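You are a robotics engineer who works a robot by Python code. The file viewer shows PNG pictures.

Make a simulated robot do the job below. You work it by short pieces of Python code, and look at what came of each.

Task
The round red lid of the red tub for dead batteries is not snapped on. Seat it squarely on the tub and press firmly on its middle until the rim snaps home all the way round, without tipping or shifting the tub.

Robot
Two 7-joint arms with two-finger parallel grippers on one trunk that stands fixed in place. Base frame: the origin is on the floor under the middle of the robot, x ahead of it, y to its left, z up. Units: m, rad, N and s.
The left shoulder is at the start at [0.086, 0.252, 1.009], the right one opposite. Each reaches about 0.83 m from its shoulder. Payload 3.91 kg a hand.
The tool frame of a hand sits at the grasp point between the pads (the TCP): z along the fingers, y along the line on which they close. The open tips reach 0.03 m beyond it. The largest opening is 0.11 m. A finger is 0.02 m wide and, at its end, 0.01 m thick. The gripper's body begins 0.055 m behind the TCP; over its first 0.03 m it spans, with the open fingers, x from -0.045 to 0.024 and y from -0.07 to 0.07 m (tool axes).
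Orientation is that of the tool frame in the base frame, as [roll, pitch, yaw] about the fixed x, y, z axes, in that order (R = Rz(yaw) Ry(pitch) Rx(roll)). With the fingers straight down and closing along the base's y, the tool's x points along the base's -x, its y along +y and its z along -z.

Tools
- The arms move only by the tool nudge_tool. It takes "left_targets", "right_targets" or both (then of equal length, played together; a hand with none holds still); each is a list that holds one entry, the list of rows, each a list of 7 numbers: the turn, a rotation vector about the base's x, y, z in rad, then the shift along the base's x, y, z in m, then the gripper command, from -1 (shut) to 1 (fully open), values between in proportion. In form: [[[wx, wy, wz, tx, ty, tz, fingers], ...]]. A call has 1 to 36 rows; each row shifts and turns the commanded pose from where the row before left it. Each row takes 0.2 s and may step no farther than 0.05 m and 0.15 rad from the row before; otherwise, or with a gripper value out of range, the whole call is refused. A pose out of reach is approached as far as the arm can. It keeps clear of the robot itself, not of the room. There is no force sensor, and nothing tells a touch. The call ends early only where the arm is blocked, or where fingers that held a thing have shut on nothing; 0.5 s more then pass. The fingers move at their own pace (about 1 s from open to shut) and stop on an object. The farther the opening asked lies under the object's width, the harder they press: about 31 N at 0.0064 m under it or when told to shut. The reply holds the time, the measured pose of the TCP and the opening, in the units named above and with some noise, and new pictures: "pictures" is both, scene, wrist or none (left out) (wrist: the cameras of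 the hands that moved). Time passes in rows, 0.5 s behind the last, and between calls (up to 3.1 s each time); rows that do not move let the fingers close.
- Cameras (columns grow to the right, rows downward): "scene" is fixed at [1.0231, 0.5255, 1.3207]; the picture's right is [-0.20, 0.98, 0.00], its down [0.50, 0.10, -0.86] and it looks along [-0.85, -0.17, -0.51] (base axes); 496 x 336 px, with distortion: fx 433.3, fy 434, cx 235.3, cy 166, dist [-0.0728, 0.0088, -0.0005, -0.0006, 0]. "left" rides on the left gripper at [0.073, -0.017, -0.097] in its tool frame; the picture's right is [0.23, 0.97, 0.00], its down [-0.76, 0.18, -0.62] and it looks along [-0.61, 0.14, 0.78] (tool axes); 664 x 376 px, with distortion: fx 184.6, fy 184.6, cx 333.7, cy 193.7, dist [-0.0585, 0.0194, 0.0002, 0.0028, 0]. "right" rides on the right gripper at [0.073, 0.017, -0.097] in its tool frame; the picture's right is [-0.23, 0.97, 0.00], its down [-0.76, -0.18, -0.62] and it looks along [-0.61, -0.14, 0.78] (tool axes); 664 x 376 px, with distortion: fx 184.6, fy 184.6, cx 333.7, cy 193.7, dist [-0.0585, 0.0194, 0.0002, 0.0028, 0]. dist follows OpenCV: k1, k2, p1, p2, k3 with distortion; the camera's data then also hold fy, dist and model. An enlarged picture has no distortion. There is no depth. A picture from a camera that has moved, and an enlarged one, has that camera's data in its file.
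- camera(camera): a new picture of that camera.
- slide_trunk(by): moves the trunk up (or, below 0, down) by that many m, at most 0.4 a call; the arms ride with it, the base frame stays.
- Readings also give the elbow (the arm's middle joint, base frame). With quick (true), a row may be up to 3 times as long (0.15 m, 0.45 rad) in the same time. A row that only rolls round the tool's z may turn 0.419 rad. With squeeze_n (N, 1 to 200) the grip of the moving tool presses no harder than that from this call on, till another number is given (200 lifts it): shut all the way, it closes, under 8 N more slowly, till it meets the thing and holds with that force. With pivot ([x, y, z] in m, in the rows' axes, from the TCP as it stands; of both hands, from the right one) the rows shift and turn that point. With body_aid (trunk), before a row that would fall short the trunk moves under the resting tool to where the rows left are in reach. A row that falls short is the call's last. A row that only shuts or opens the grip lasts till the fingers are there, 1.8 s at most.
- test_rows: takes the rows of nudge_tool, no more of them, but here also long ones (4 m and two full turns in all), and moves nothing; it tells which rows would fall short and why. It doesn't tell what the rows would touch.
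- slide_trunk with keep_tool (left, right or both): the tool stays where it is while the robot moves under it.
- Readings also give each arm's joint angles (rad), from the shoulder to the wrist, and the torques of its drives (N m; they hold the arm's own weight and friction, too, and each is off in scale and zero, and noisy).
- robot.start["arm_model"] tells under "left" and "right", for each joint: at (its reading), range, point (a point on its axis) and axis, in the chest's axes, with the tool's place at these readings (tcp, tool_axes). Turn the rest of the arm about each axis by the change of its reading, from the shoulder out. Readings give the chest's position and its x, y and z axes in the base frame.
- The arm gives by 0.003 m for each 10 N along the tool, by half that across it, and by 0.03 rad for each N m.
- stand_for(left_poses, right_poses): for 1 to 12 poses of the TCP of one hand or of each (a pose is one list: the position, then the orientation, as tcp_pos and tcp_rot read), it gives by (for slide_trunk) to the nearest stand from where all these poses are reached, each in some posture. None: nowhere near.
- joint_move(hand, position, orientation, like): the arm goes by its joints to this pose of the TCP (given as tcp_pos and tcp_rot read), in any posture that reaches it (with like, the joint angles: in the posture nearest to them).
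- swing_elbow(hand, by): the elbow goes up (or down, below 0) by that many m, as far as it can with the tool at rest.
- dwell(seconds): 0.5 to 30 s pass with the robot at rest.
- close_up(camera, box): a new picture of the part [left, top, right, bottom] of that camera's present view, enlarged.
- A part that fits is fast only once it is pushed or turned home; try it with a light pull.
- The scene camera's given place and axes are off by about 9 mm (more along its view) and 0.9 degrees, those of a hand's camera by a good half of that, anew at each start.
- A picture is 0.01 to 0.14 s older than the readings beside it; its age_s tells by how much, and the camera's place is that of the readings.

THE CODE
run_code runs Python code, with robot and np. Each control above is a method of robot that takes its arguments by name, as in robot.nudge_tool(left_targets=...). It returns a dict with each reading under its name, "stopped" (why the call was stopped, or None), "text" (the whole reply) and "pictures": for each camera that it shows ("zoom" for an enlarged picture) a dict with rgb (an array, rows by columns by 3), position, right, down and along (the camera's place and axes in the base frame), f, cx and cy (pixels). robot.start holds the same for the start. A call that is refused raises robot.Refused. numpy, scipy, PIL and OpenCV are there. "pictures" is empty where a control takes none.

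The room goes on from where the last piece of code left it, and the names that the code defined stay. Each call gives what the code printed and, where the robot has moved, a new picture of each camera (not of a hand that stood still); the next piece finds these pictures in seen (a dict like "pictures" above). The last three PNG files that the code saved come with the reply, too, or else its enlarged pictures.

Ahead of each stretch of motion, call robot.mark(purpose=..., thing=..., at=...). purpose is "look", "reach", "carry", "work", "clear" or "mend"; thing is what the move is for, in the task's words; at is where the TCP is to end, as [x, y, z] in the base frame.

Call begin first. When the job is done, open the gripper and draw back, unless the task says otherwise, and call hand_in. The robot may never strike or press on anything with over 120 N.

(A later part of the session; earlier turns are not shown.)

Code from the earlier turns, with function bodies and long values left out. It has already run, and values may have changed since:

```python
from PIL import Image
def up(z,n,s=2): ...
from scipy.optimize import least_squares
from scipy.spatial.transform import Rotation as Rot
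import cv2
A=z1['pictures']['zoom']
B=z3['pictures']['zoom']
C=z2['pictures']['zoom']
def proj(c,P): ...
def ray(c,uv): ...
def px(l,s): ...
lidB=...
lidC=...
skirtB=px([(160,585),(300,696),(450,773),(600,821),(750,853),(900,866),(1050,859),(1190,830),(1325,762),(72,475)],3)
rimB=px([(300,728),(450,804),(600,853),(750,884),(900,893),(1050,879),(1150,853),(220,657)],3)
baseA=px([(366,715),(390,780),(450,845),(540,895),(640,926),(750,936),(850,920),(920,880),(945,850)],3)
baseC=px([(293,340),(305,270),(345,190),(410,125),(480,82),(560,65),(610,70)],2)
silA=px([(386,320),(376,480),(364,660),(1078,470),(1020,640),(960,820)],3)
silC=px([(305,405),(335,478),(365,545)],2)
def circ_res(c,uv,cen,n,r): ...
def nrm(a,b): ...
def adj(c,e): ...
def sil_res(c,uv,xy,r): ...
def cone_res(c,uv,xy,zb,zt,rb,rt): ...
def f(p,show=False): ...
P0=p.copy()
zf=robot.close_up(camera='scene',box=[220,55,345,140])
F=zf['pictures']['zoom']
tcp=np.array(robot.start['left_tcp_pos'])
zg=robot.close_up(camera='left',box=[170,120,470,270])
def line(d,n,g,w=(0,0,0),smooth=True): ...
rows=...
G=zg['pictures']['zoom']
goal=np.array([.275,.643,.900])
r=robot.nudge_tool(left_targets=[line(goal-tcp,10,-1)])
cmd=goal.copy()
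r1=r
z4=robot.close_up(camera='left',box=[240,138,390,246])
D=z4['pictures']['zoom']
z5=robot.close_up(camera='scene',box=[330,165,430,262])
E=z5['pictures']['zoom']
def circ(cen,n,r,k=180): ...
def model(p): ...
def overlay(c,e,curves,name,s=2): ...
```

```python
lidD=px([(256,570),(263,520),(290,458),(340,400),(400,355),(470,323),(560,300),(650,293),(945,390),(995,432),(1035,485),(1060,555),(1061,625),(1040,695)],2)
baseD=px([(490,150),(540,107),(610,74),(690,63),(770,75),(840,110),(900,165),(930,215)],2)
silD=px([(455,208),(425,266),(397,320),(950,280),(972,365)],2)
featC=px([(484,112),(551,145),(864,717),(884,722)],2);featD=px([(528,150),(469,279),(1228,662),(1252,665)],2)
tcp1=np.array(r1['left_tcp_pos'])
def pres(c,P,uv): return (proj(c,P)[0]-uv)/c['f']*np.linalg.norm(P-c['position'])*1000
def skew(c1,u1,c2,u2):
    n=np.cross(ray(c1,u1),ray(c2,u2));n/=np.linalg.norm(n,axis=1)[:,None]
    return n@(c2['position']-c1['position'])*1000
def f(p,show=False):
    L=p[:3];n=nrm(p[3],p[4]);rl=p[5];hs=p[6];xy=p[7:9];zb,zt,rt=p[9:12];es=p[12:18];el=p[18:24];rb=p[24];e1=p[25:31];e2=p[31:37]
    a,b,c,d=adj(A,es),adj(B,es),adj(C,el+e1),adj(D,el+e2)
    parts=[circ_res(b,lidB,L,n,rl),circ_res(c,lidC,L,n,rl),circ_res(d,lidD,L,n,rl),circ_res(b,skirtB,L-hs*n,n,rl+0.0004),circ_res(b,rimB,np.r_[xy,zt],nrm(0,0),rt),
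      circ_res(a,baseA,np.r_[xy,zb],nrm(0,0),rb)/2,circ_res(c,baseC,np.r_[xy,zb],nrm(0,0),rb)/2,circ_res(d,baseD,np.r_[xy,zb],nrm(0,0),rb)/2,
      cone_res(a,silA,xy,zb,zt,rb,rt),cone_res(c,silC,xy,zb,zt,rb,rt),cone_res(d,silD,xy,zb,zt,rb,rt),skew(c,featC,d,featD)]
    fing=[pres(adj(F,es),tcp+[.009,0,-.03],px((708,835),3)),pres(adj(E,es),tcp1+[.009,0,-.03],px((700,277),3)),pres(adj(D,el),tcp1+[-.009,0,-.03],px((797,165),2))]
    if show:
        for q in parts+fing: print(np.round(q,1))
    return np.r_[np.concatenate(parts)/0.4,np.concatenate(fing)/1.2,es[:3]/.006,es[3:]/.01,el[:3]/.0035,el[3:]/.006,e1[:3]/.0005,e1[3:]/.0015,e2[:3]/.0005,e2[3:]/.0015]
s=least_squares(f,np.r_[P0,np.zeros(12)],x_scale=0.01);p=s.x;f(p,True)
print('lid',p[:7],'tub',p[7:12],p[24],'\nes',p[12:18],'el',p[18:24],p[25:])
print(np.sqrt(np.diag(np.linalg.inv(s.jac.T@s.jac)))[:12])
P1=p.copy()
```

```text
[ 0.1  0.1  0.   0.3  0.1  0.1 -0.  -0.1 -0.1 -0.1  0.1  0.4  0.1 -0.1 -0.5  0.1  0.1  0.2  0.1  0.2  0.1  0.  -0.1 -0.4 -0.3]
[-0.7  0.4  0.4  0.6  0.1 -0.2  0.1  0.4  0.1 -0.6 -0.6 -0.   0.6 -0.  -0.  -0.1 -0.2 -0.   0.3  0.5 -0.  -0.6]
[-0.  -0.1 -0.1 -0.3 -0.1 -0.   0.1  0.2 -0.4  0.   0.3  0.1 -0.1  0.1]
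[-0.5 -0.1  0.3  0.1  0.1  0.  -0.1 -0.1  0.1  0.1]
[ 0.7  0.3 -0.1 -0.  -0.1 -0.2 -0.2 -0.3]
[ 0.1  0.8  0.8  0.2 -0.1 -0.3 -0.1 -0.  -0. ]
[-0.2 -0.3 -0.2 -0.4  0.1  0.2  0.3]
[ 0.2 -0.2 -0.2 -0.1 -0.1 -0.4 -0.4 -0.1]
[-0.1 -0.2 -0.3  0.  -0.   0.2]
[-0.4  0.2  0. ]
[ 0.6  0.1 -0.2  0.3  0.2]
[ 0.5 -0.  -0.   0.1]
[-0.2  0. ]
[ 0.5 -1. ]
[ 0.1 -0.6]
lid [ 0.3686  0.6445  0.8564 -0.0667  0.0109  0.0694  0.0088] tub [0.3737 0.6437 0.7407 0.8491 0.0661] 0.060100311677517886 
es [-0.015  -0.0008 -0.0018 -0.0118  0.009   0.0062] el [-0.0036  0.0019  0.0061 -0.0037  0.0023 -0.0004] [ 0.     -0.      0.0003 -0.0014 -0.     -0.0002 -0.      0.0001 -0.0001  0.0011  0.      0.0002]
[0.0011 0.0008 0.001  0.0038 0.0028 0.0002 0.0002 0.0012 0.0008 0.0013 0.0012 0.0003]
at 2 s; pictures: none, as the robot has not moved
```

```python
ang=np.radians(-8);u=np.array([np.cos(ang),np.sin(ang),0])
tubc=np.r_[P1[7:9],0.869]
pre=tubc-u*(0.0798+0.0052+0.005); end=tubc-u*(0.0798+0.0005)
print(pre,end)
robot.mark(purpose='work',thing='red lid',at=end.tolist())
rows=line(pre-cmd,5,-1,w=(0,0,ang))+line(end-pre,6,-1,smooth=False)
r=robot.nudge_tool(left_targets=[rows]);print(r['text']);cmd=end.copy();r2=r
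def look():
    za=robot.close_up(camera='scene',box=[328,196,428,304]);zb=robot.close_up(camera='scene',box=[336,200,424,260]);zc=robot.close_up(camera='left',box=[225,130,405,250])
    return za,zb,zc
za,zb,zc=look()
overlay(za['pictures']['zoom'],P1[12:18],model(P1),'a.png',3);up(zb,'b.png',3);up(zc,'c.png',2)
```

```text
[0.2846 0.6562 0.869 ] [0.2942 0.6549 0.869 ]
clock: 5.0
left_tcp_pos: [0.2943, 0.6545, 0.8693]
left_tcp_rot: [-3.137, -0.001, 3.003]
left_finger_gap: 0.0
left_joint angles: [1.433, 2.033, -1.011, 1.747, 1.861, -1.389, -0.358]
left_joint torques: [2.28, 12.5, 8.8, -3.42, 0.02, -0.03, 0.19]
left_elbow: [0.0051, 0.5626, 1.1089]
right_tcp_pos: [0.4237, 0.0856, 1.0487]
right_tcp_rot: [3.14, 0.002, 3.14]
right_finger_gap: 0.1102
right_joint angles: [2.548, -0.059, -1.279, 1.396, -1.246, 1.881, -1.58]
right_joint torques: [21.76, 4.18, 10.23, -1.28, 0.14, -0.16, -0.16]
right_elbow: [0.3923, -0.2024, 1.1357]
left joints allow a turn about the tool's z of: [2.618, -4.014]
trunk travel left (down, up): [-0.269, 0.245]
chest position: [0.0693, 0.0001, 1.0212]
chest axes: [[0.8169, 0.0, -0.5768], [-0.0001, 1.0, 0.0], [0.5768, 0.0001, 0.8169]]
at 5 s; pictures: scene, left, a.png, b.png, c.png
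```

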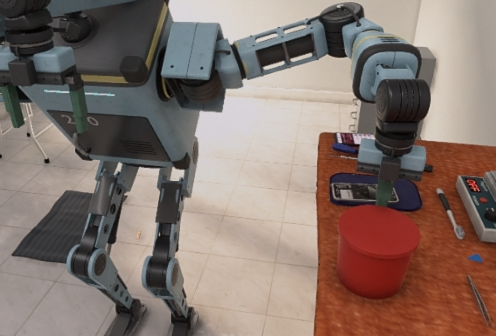

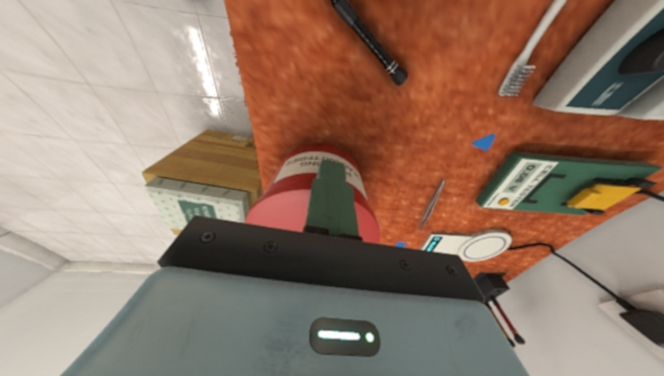

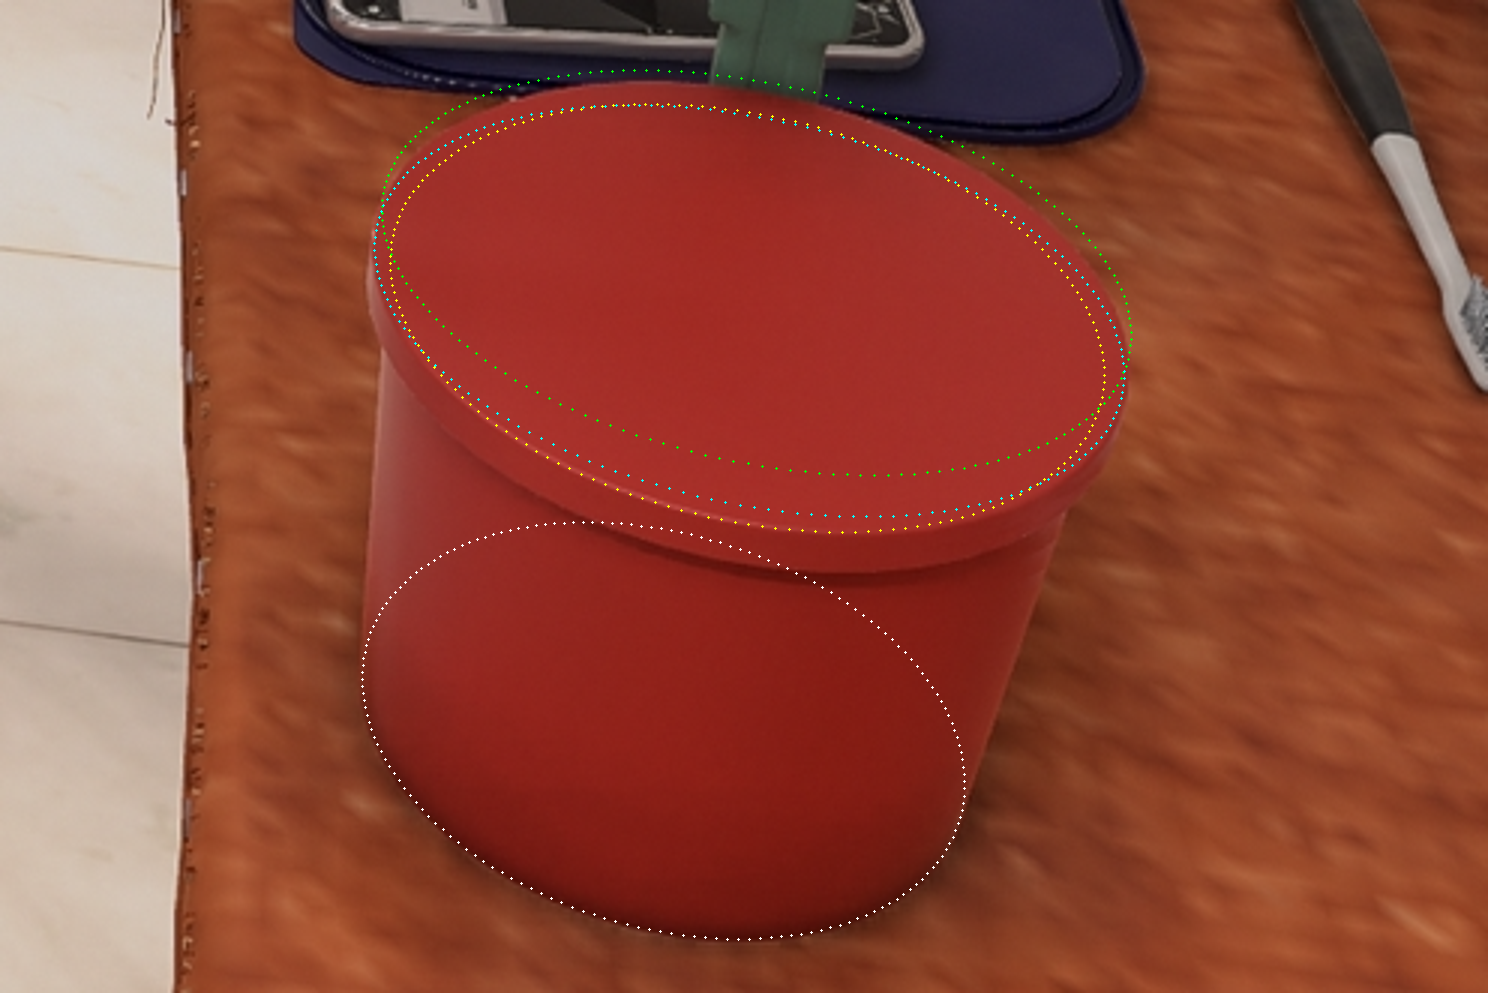

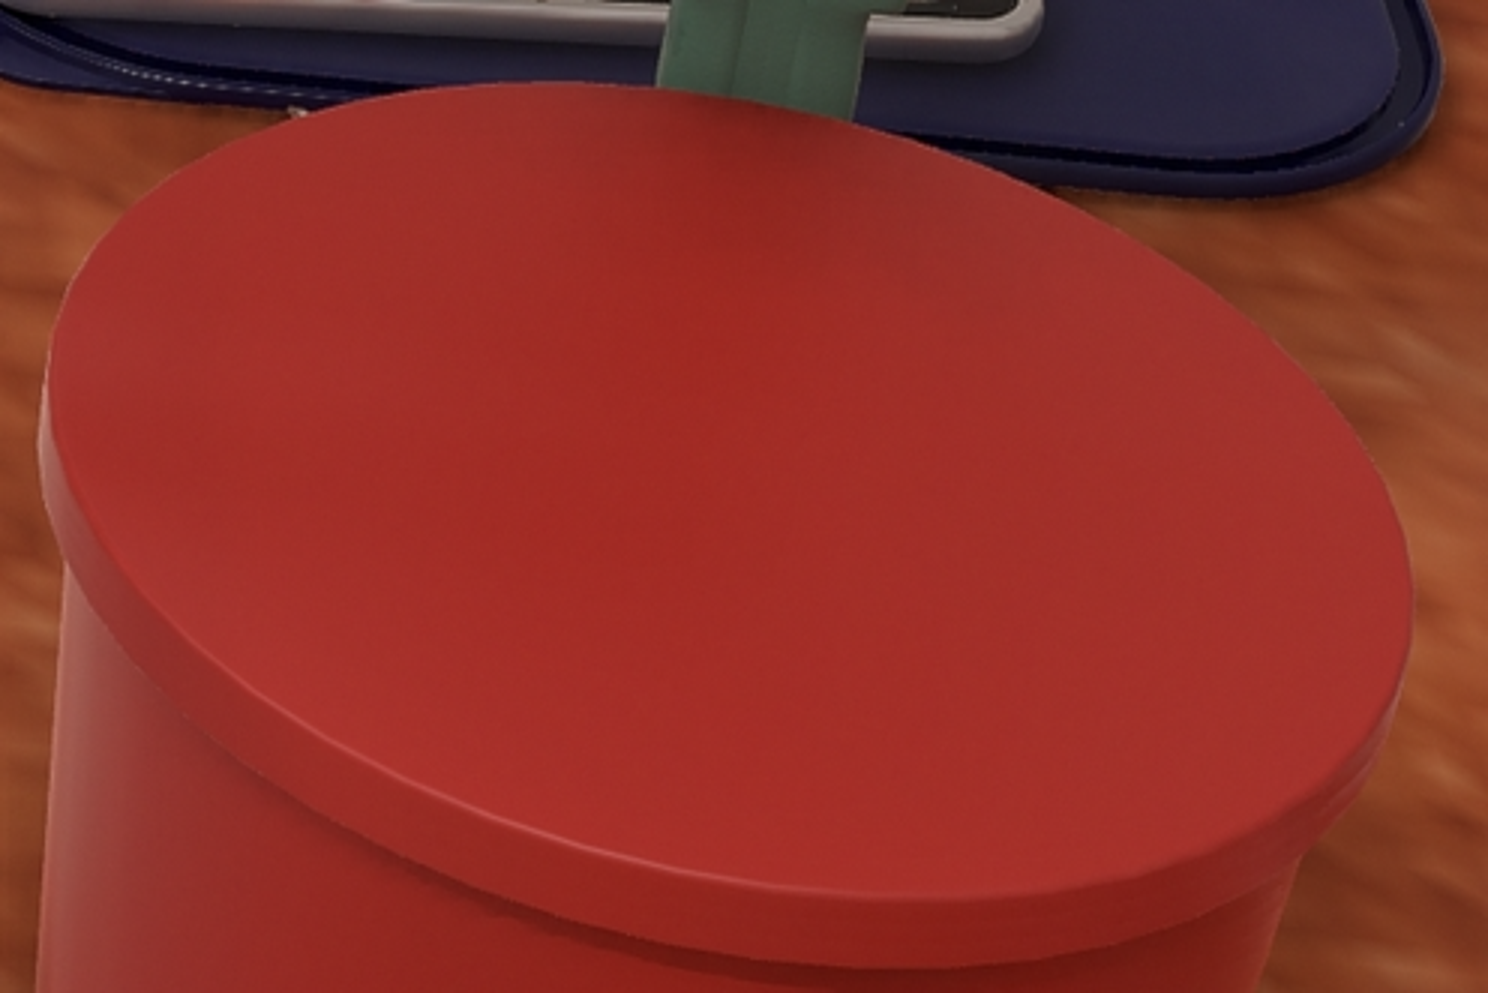

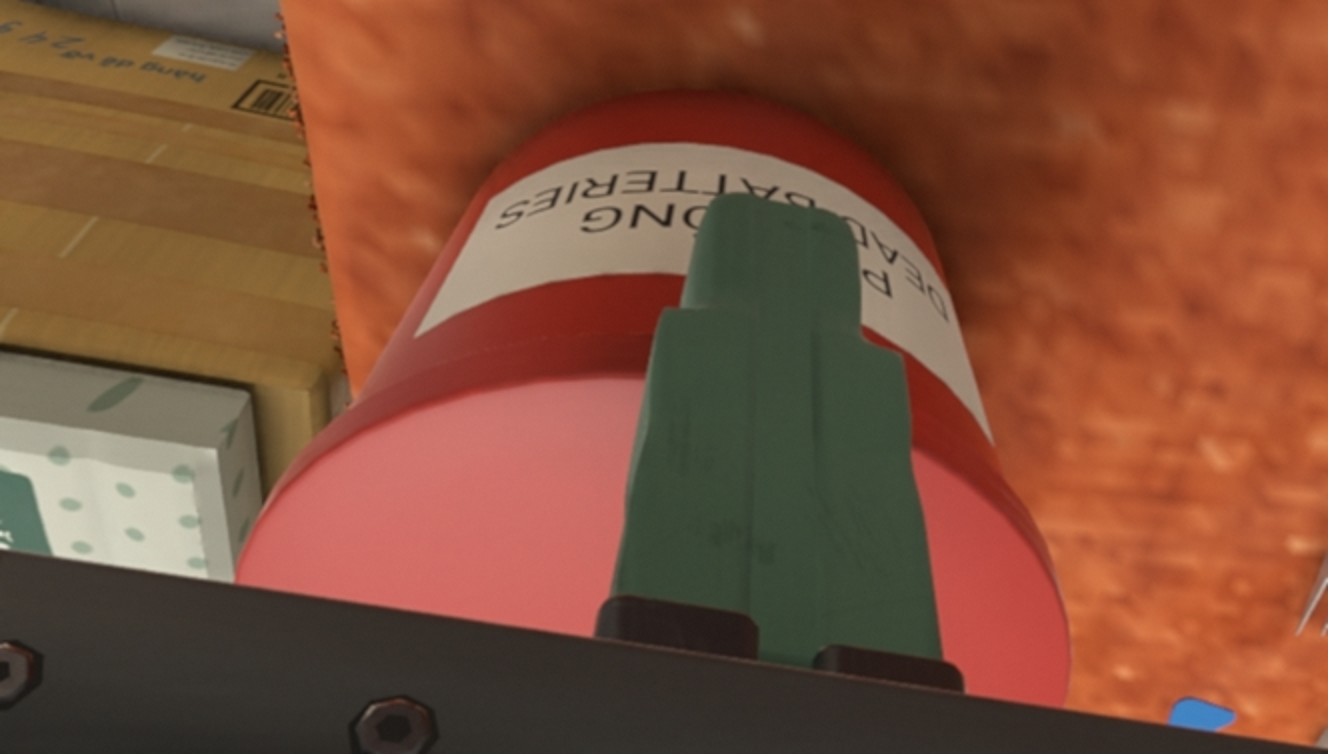

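```python
B2=zb['pictures']['zoom'];A2=za['pictures']['zoom'];D2=zc['pictures']['zoom']
lidB2=px([(48,375),(72,285),(140,200),(240,138),(400,94),(560,82),(700,93),(860,124),(1000,172),(1150,248),(1290,355),(1375,465),(1412,590),(1392,700),(1325,785),(1230,845),(1090,888),(940,898),(800,888),(650,859),(500,813),(350,750),(220,668),(120,560),(65,460)],3)
b=adj(B2,P1[12:18])
s=least_squares(lambda q:circ_res(b,lidB2,q[:3],nrm(q[3],q[4]),P1[5]),P1[:5],x_scale=.01);print(s.x,np.round(s.fun,1));L2=s.x
lidD2=px([(240,565),(270,508),(330,452),(400,414),(480,387),(560,376),(640,374),(920,455),(975,492),(1025,548),(1060,610),(1070,670)],2)
# hand camera error turns with the hand
Rz=Rot.from_rotvec([0,0,ang]).as_matrix(); el2=np.r_[Rz@P1[18:21],Rz@P1[21:24]]
d=adj(D2,el2)
s=least_squares(lambda q:np.r_[circ_res(b,lidB2,q[:3],nrm(q[3],q[4]),P1[5]),circ_res(d,lidD2,q[:3],nrm(q[3],q[4]),P1[5])],P1[:5],x_scale=.01);print(s.x,np.round(s.fun,1))
# arm model for force estimate
M=robot.start['arm_model']['left']
def jac(r):
    q=np.array(r['left_joint angles'])-M['at'];pts=np.array(M['point']+[M['tcp']],float);ax=np.array(M['axis'],float)
    for i in range(7):
        R=Rot.from_rotvec(ax[i]/np.linalg.norm(ax[i])*q[i]).as_matrix()
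        pts[i+1:]=(pts[i+1:]-pts[i])@R.T+pts[i];ax[i+1:]=ax[i+1:]@R.T
    Cx=np.array(r['chest axes']);pts=pts@Cx+r['chest position'];ax=ax@Cx
    tip=pts[7]+[0,0,-.03]
    return np.cross(ax,tip-pts[:7]),pts[7]
print(jac(r2))
```

```text
[ 0.3785  0.6433  0.8556 -0.0025  0.0087] [ 0.3 -0.1 -0.2 -0.1 -0.2  0.   0.   0.2  0.2  0.1  0.1 -0.1 -0.4 -0.1  0.1  0.4  0.6  0.1 -0.3 -0.6 -0.6 -0.   0.5 -0.   0.1]
[ 0.3763  0.6427  0.854  -0.0016 -0.0003] [-0.5 -0.7 -0.5 -0.1 -0.1  0.1  0.1  0.3  0.3  0.3  0.5  0.6  0.8  1.3  1.4  1.5  1.3  0.5 -0.1 -0.7 -1.  -0.6 -0.3 -0.9 -0.9  1.2  1.3  1.1  1.
  1.   0.6  0.4 -1.  -1.  -1.7 -1.5 -1.3]
(array([[ 0.1702,  0.    ,  0.209 ],
       [-0.2941,  0.2688,  0.2754],
       [ 0.2751, -0.0083,  0.3182],
       [ 0.025 , -0.3356, -0.0904],
       [ 0.0475, -0.2111,  0.0009],
       [ 0.2146,  0.0483, -0.0002],
       [-0.0001,  0.0001, -0.    ]]), array([0.2946, 0.655 , 0.8695]))
at 5 s; pictures: none, as the robot has not moved
```

```python
from scipy.interpolate import PchipInterpolator
over=np.array([.3745,.6435,.890])
W=np.array([cmd,cmd-u*.003+[0,0,.008],cmd-u*.002+[0,0,.028],cmd+u*.015+[0,0,.040],over+[-.02,.003,.018],over+[-.003,0,.009],over])
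T=np.array([0,1.5,3,4.3,6.5,8,10])
Pth=PchipInterpolator(T,W)(np.arange(11))
rows=[[0,0,0,*d.tolist(),-1] for d in np.diff(Pth,axis=0)]
robot.mark(purpose='reach',thing='middle of the red lid',at=over.tolist())
r=robot.nudge_tool(left_targets=[rows]);print(r['text']);cmd=over.copy();r3=r
za,zb,zc=look();A3,B3,D3=[z['pictures']['zoom'] for z in(za,zb,zc)]
Pm=P1.copy();Pm[:5]=L2
overlay(B3,P1[12:18],model(Pm)[:2],'b.png',3);up(zc,'c.png',2)
```

```text
clock: 7.4
left_tcp_pos: [0.3756, 0.6427, 0.8915]
left_tcp_rot: [-3.139, -0.001, 3.006]
left_finger_gap: 0.0
left_joint angles: [1.281, 1.777, -0.637, 1.587, 1.737, -1.609, -0.243]
left_joint torques: [6.57, 15.3, 8.47, -1.75, 0.14, 0.11, 0.04]
left_elbow: [0.0761, 0.5825, 1.0632]
right_tcp_pos: [0.4237, 0.0856, 1.0487]
right_tcp_rot: [3.14, 0.002, 3.14]
right_finger_gap: 0.1102
right_joint angles: [2.548, -0.059, -1.279, 1.396, -1.246, 1.881, -1.58]
right_joint torques: [21.85, 3.89, 10.12, -1.45, 0.12, -0.13, -0.17]
right_elbow: [0.3923, -0.2024, 1.1357]
left joints allow a turn about the tool's z of: [2.618, -3.84]
trunk travel left (down, up): [-0.269, 0.245]
chest position: [0.0694, 0.0002, 1.0212]
chest axes: [[0.8169, -0.0001, -0.5768], [0.0, 1.0, -0.0001], [0.5768, 0.0001, 0.8169]]
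at 7 s; pictures: scene, left, b.png, c.png
```

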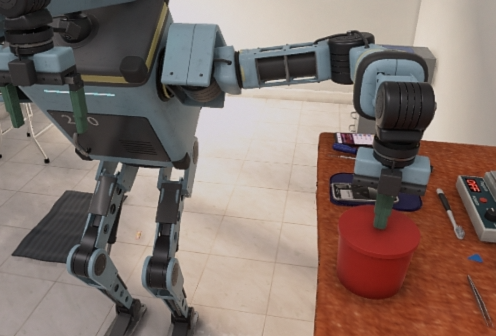

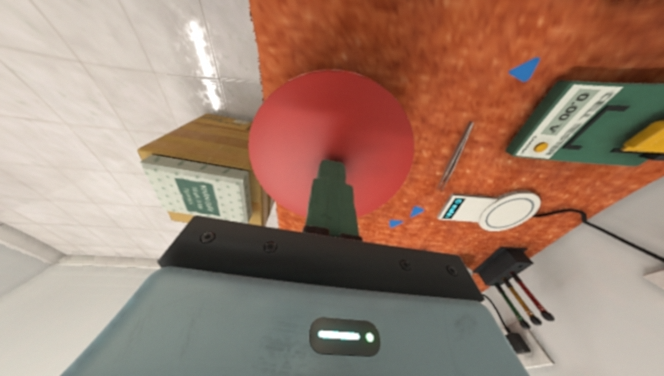

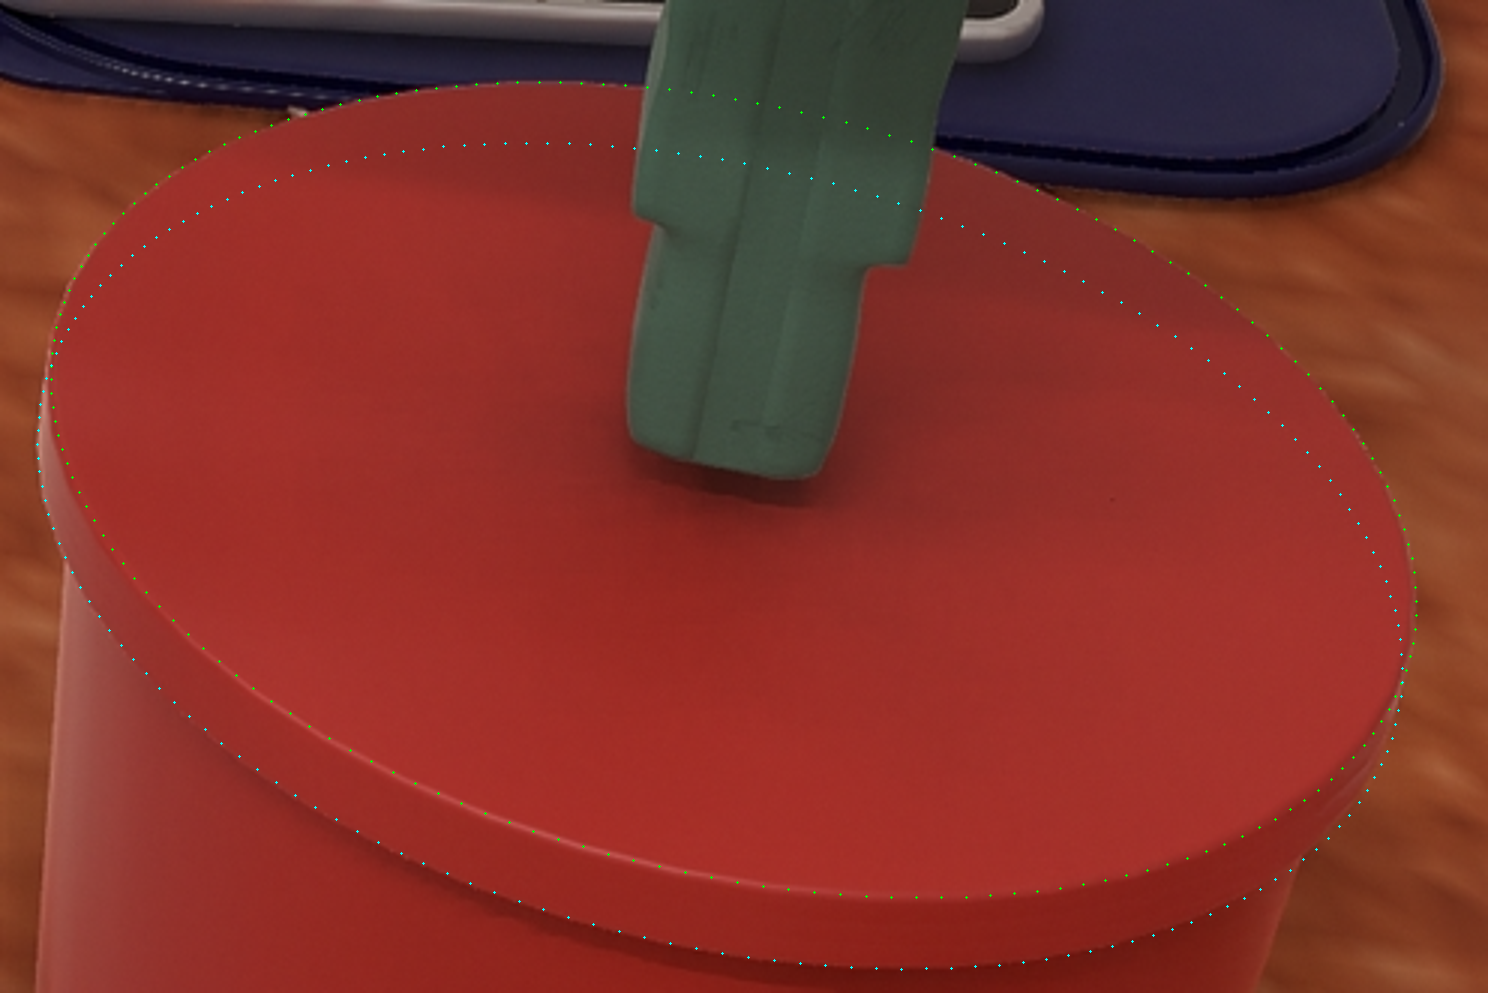

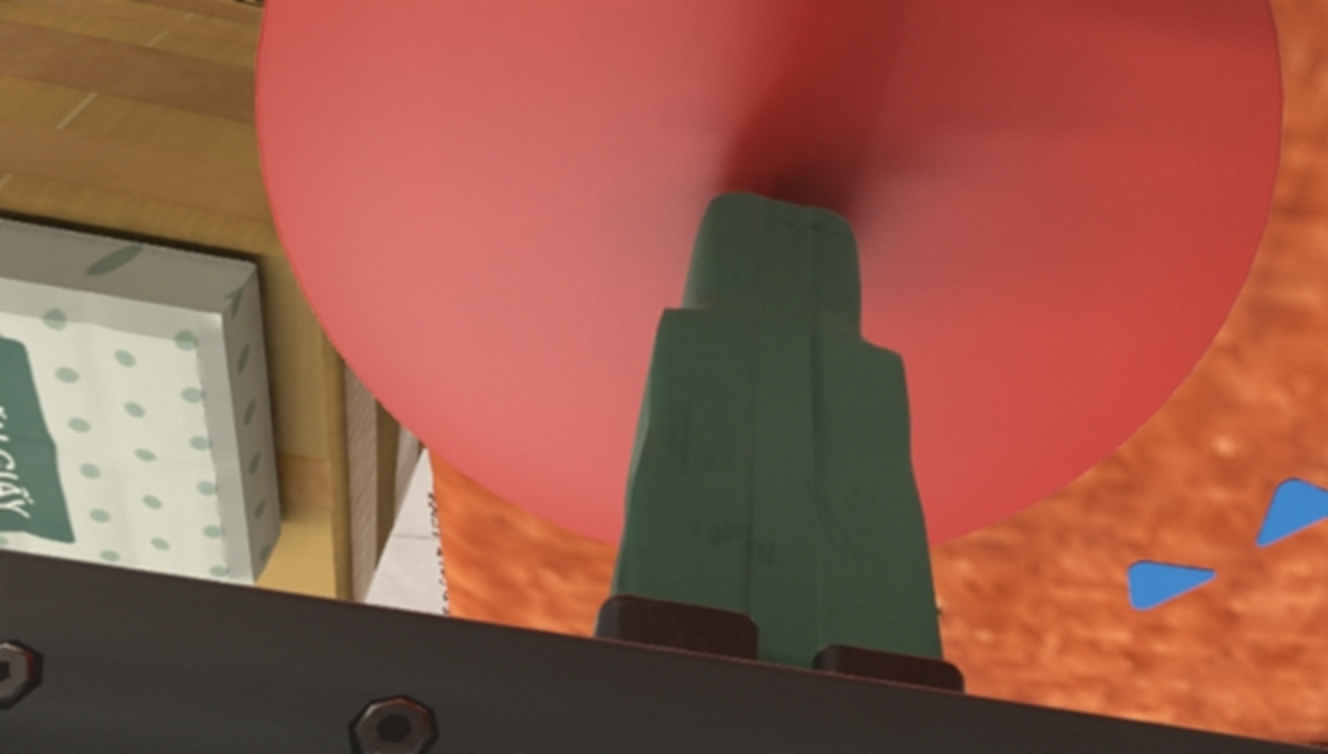

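```python
robot.mark(purpose='work',thing='middle of the red lid',at=[.375,.643,.882])
rows=[[0,0,0,0,0,-dz,-1] for dz in [.003,.003,.002,.002,.002,.002,.002,.002,.002,0]]
r=robot.nudge_tool(left_targets=[rows]);print(r['text'],r['stopped']);r4=r
def force(r):
    J,_=jac(r);dt=np.array(r['left_joint torques'])-r3['left_joint torques']
    return -np.linalg.lstsq(J,dt,rcond=None)[0]
print(force(r))
za,zb,zc=look();A4,B4,D4=[z['pictures']['zoom'] for z in(za,zb,zc)]
overlay(B4,P1[12:18],model(Pm)[:2],'b.png',3);overlay(A4,P1[12:18],model(Pm),'a.png',3)
```

```text
clock: 9.4
left_tcp_pos: [0.375, 0.6423, 0.8824]
left_tcp_rot: [3.138, 0.01, 3.005]
left_finger_gap: 0.0
left_joint angles: [1.278, 1.789, -0.67, 1.593, 1.745, -1.56, -0.248]
left_joint torques: [-1.29, 7.97, 0.78, -1.32, -0.35, -0.21, 0.1]
left_elbow: [0.0695, 0.5782, 1.0653]
right_tcp_pos: [0.4233, 0.0831, 1.0487]
right_tcp_rot: [3.138, 0.002, 3.14]
right_finger_gap: 0.1102
right_joint angles: [2.546, -0.059, -1.279, 1.396, -1.246, 1.881, -1.58]
right_joint torques: [21.66, 4.28, 10.4, -1.35, 0.17, -0.17, -0.15]
right_elbow: [0.3923, -0.2024, 1.1357]
left joints allow a turn about the tool's z of: [2.618, -3.316]
trunk travel left (down, up): [-0.269, 0.245]
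chest position: [0.0688, -0.0015, 1.0216]
chest axes: [[0.8175, 0.0011, -0.5759], [0.0, 1.0, 0.0019], [0.5759, -0.0016, 0.8175]] None
[-0.2955 -2.1748 25.0082]
at 9 s; pictures: scene, left, b.png, a.png
```

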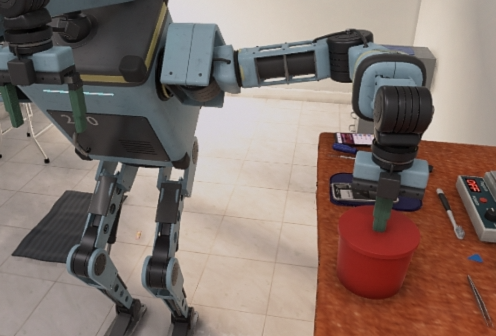

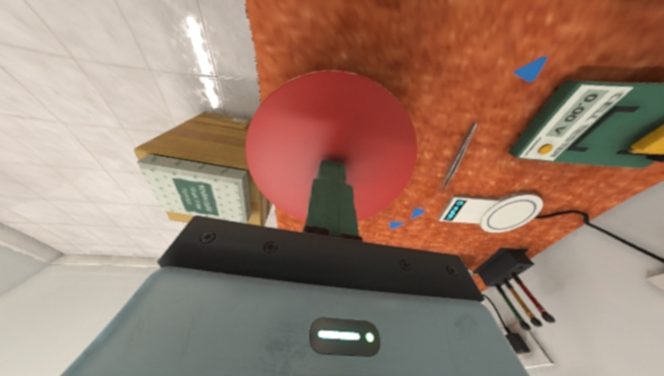

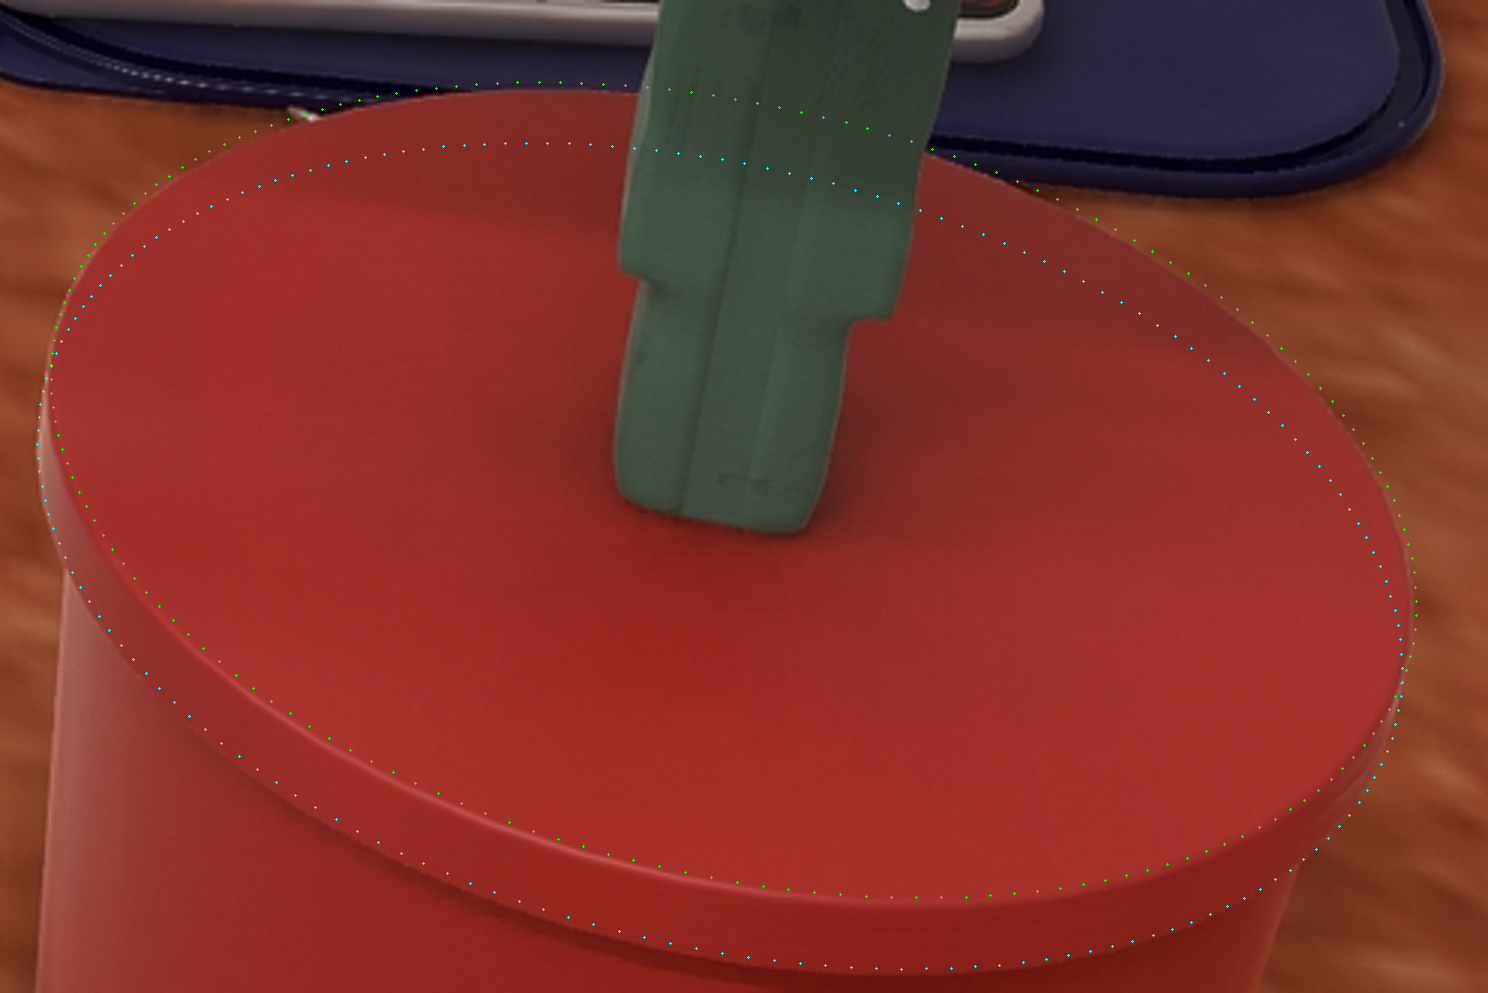

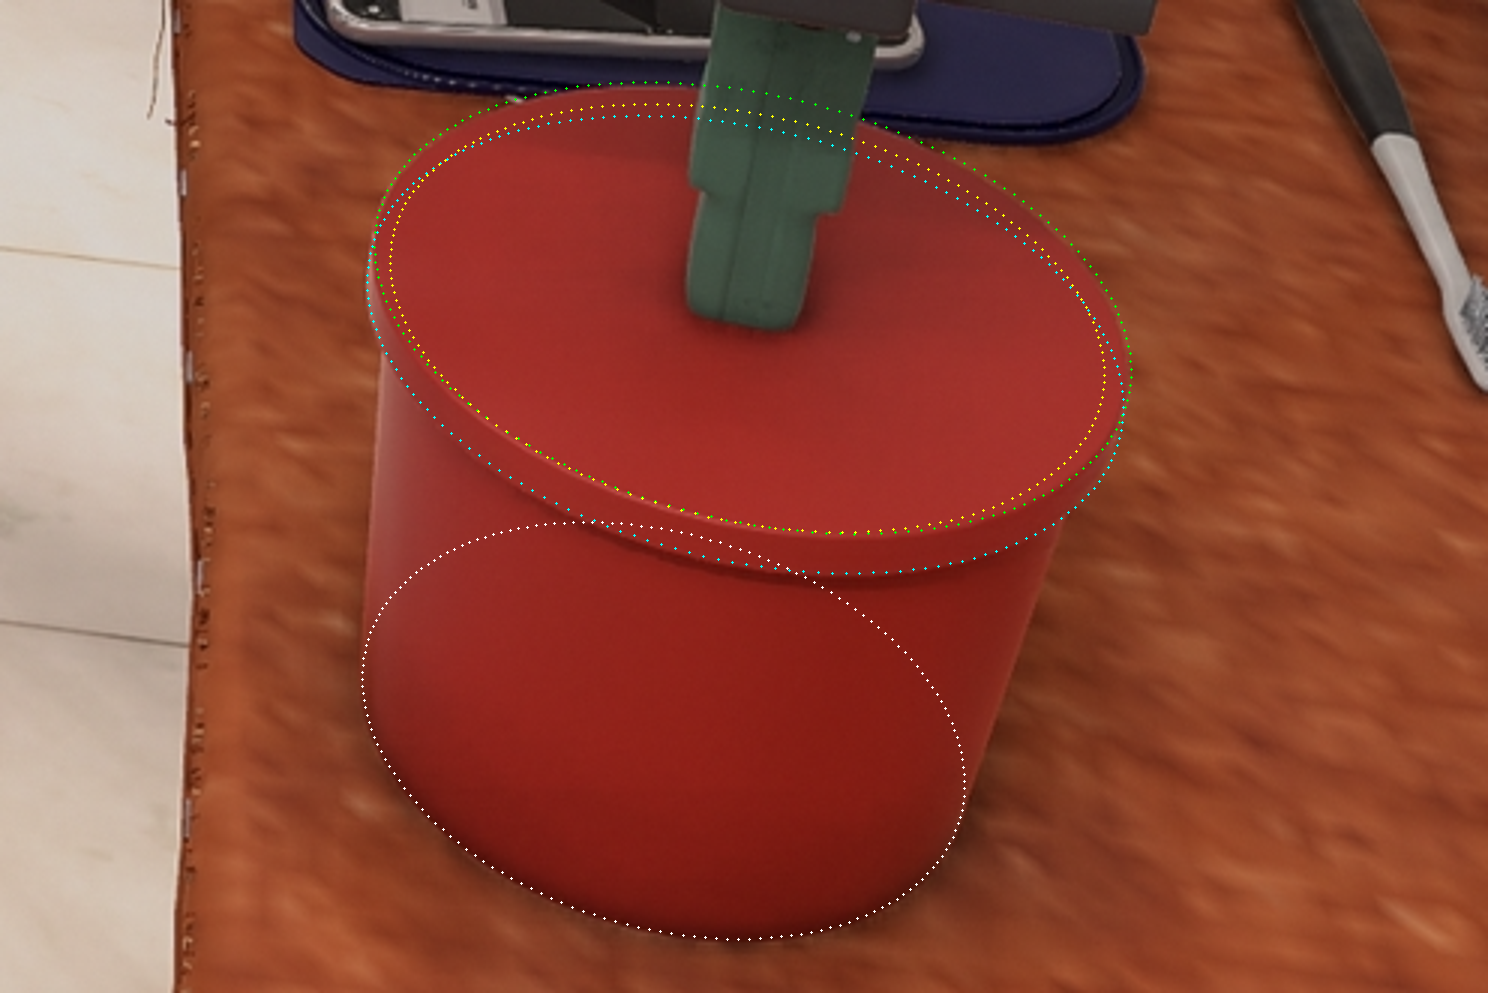

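```python
robot.mark(purpose='work',thing='middle of the red lid',at=[.375,.643,.880])
rows=[[0,0,0,0,0,-dz,-1] for dz in [.003,.003,.003,.002,.002,0]]
r=robot.nudge_tool(left_targets=[rows]);print(r['text'],r['stopped']);r5=r
print(force(r))
za,zb,zc=look();A5,B5,D5=[z['pictures']['zoom'] for z in(za,zb,zc)]
overlay(B5,P1[12:18],model(Pm)[:2],'b.png',3);overlay(A5,P1[12:18],model(Pm),'a.png',3)
```

```text
clock: 10.7
left_tcp_pos: [0.3747, 0.6422, 0.8822]
left_tcp_rot: [3.134, 0.014, 3.006]
left_finger_gap: 0.0
left_joint angles: [1.276, 1.792, -0.677, 1.595, 1.745, -1.546, -0.248]
left_joint torques: [-7.89, 1.44, -6.53, 0.07, -0.3, -0.3, 0.12]
left_elbow: [0.0702, 0.5838, 1.0647]
right_tcp_pos: [0.4212, 0.0826, 1.0492]
right_tcp_rot: [3.138, 0.002, 3.14]
right_finger_gap: 0.1102
right_joint angles: [2.546, -0.059, -1.279, 1.396, -1.246, 1.881, -1.58]
right_joint torques: [21.47, 4.12, 10.45, -1.13, 0.14, -0.16, -0.15]
right_elbow: [0.3923, -0.2024, 1.1357]
left joints allow a turn about the tool's z of: [2.618, -3.316]
trunk travel left (down, up): [-0.269, 0.245]
chest position: [0.0679, -0.0032, 1.0209]
chest axes: [[0.818, 0.002, -0.5752], [0.0, 1.0, 0.0035], [0.5752, -0.0029, 0.818]] None
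[ 0.3568 -1.9701 46.5792]
at 11 s; pictures: scene, b.png, a.png
```

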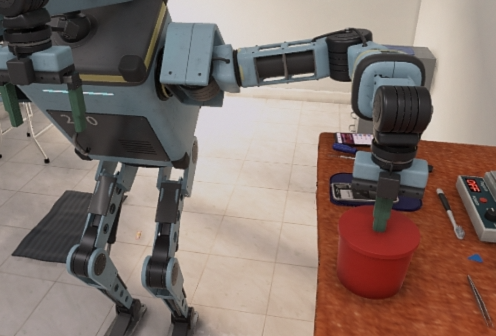

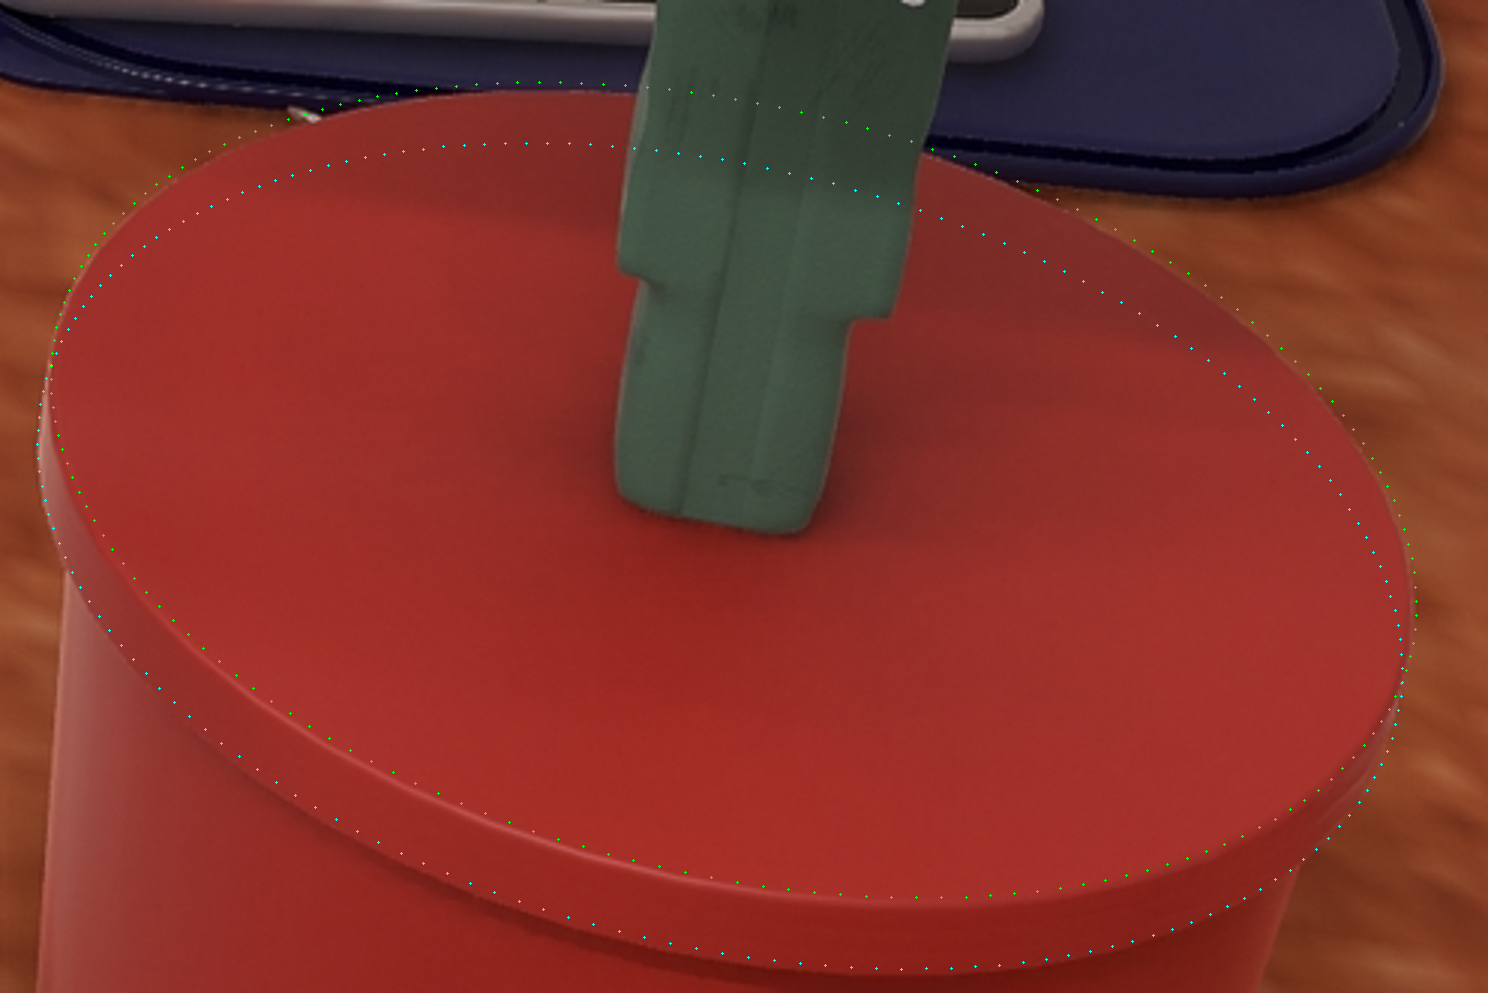

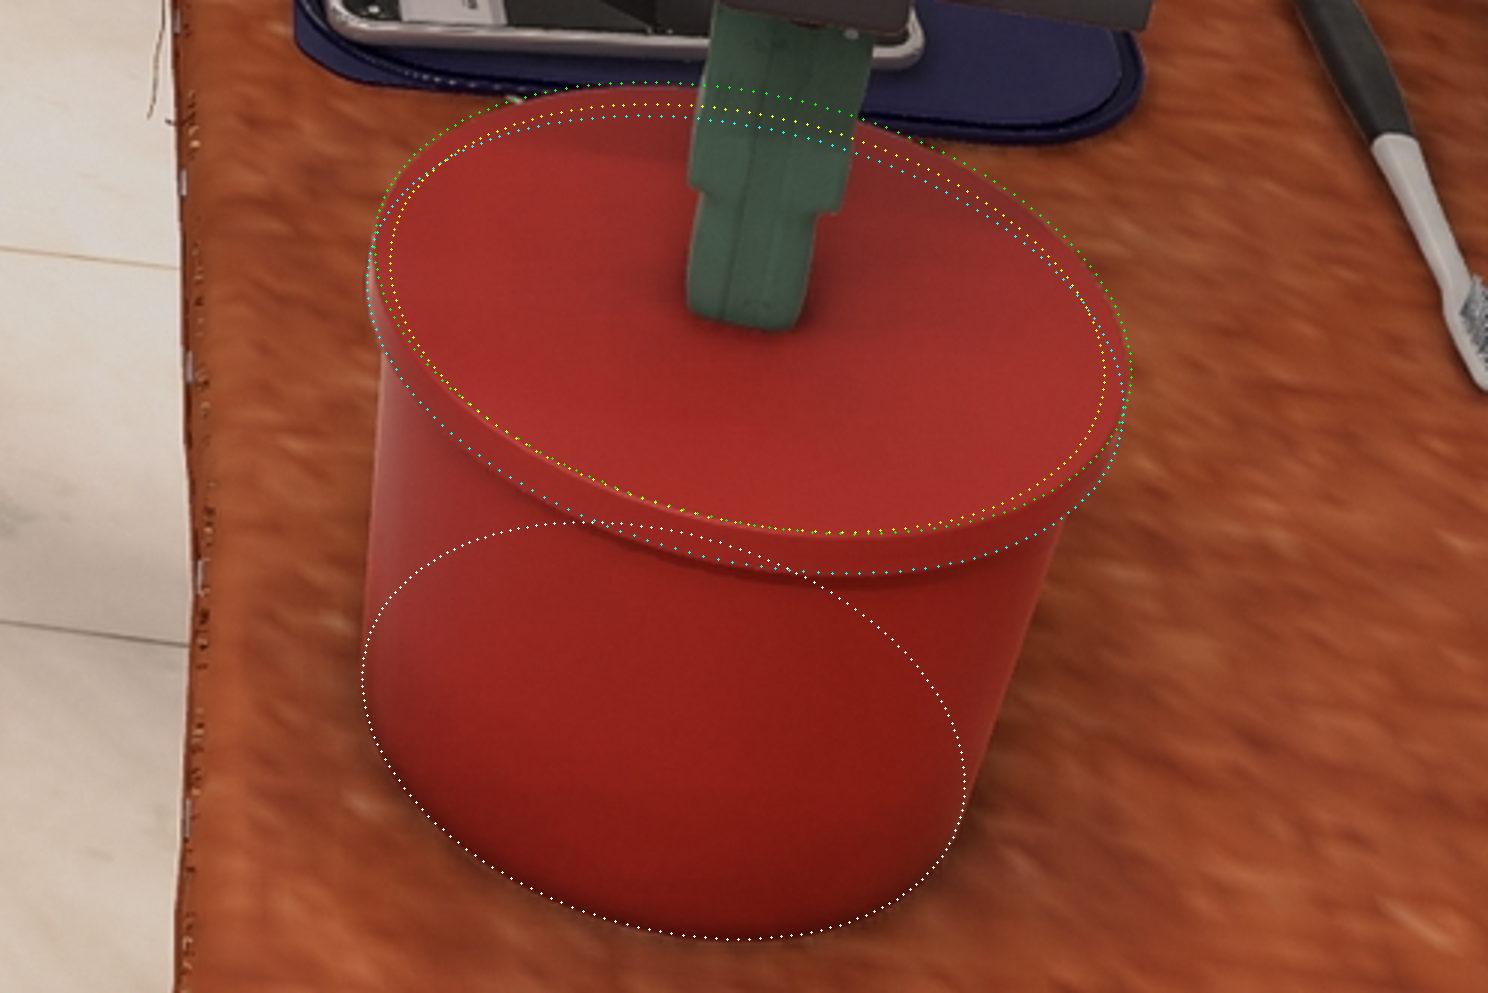

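```python
def edge_far(img,cols,r0,r1):
    im=img.astype(float);g=im[...,0]-im[...,2];out=[]
    for c in cols:
        v=g[r0:r1,c-2:c+3].mean(1);th=(v[:].min()+v[-4:].mean())/2
        i=np.where(v<th)[0][-1];out.append(r0+i+(th-v[i])/(v[i+1]-v[i]))
    return np.array(out)
def ridge(img,c,r0,r1):
    v=img[r0:r1,c-3:c+4,1].astype(float).mean(1);i=np.argmax(v[2:-2])+2;w=v[i-2:i+3]-v[i-2:i+3].min();return r0+i+(w*np.arange(-2,3)).sum()/w.sum()
for n,c in (('start',B),('seated',B2),('hover',B3),('25N',B4),('47N',B5)):
    print(n,edge_far(c['rgb'],[150,170,190,205],22,42),edge_far(c['rgb'],[320,330],42,70),[round(ridge(c['rgb'],cc,a,a+22),2) for cc,a in((130,248),(170,263),(200,272))])
b=adj(B,P1[12:18]);print('px/mm',proj(b,[.305,.64,.852])-proj(b,[.305,.64,.853]),proj(b,[.44,.62,.852])-proj(b,[.44,.62,.853]))
Ph=P1.copy();Ph[:5]=[P1[7],P1[8],P1[10]+.002,0,0]
overlay(B5,P1[12:18],model(Ph)[:3],'b.png',3)
```

```text
start [22.7522 28.375  26.375  22.7685] [44.8131 47.8795] [np.float64(255.82), np.float64(273.15), np.float64(282.5)]
seated [28.4278 27.1974 27.0348 27.9105] [52.0306 55.6282] [np.float64(256.87), np.float64(273.82), np.float64(283.36)]
hover [28.4518 27.0015 26.9773 27.7485] [52.0479 55.5748] [np.float64(257.1), np.float64(273.91), np.float64(283.46)]
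25N [30.5707 29.5992 29.6102 30.3581] [54.5644 58.1773] [np.float64(259.51), np.float64(276.44), np.float64(285.86)]
47N [30.9667 29.8772 29.875  30.5896] [54.7248 58.2883] [np.float64(259.5), np.float64(276.43), np.float64(285.86)]
px/mm [[-0.4332  2.3769]] [[-0.4756  2.5799]]
at 11 s; pictures: b.png
```

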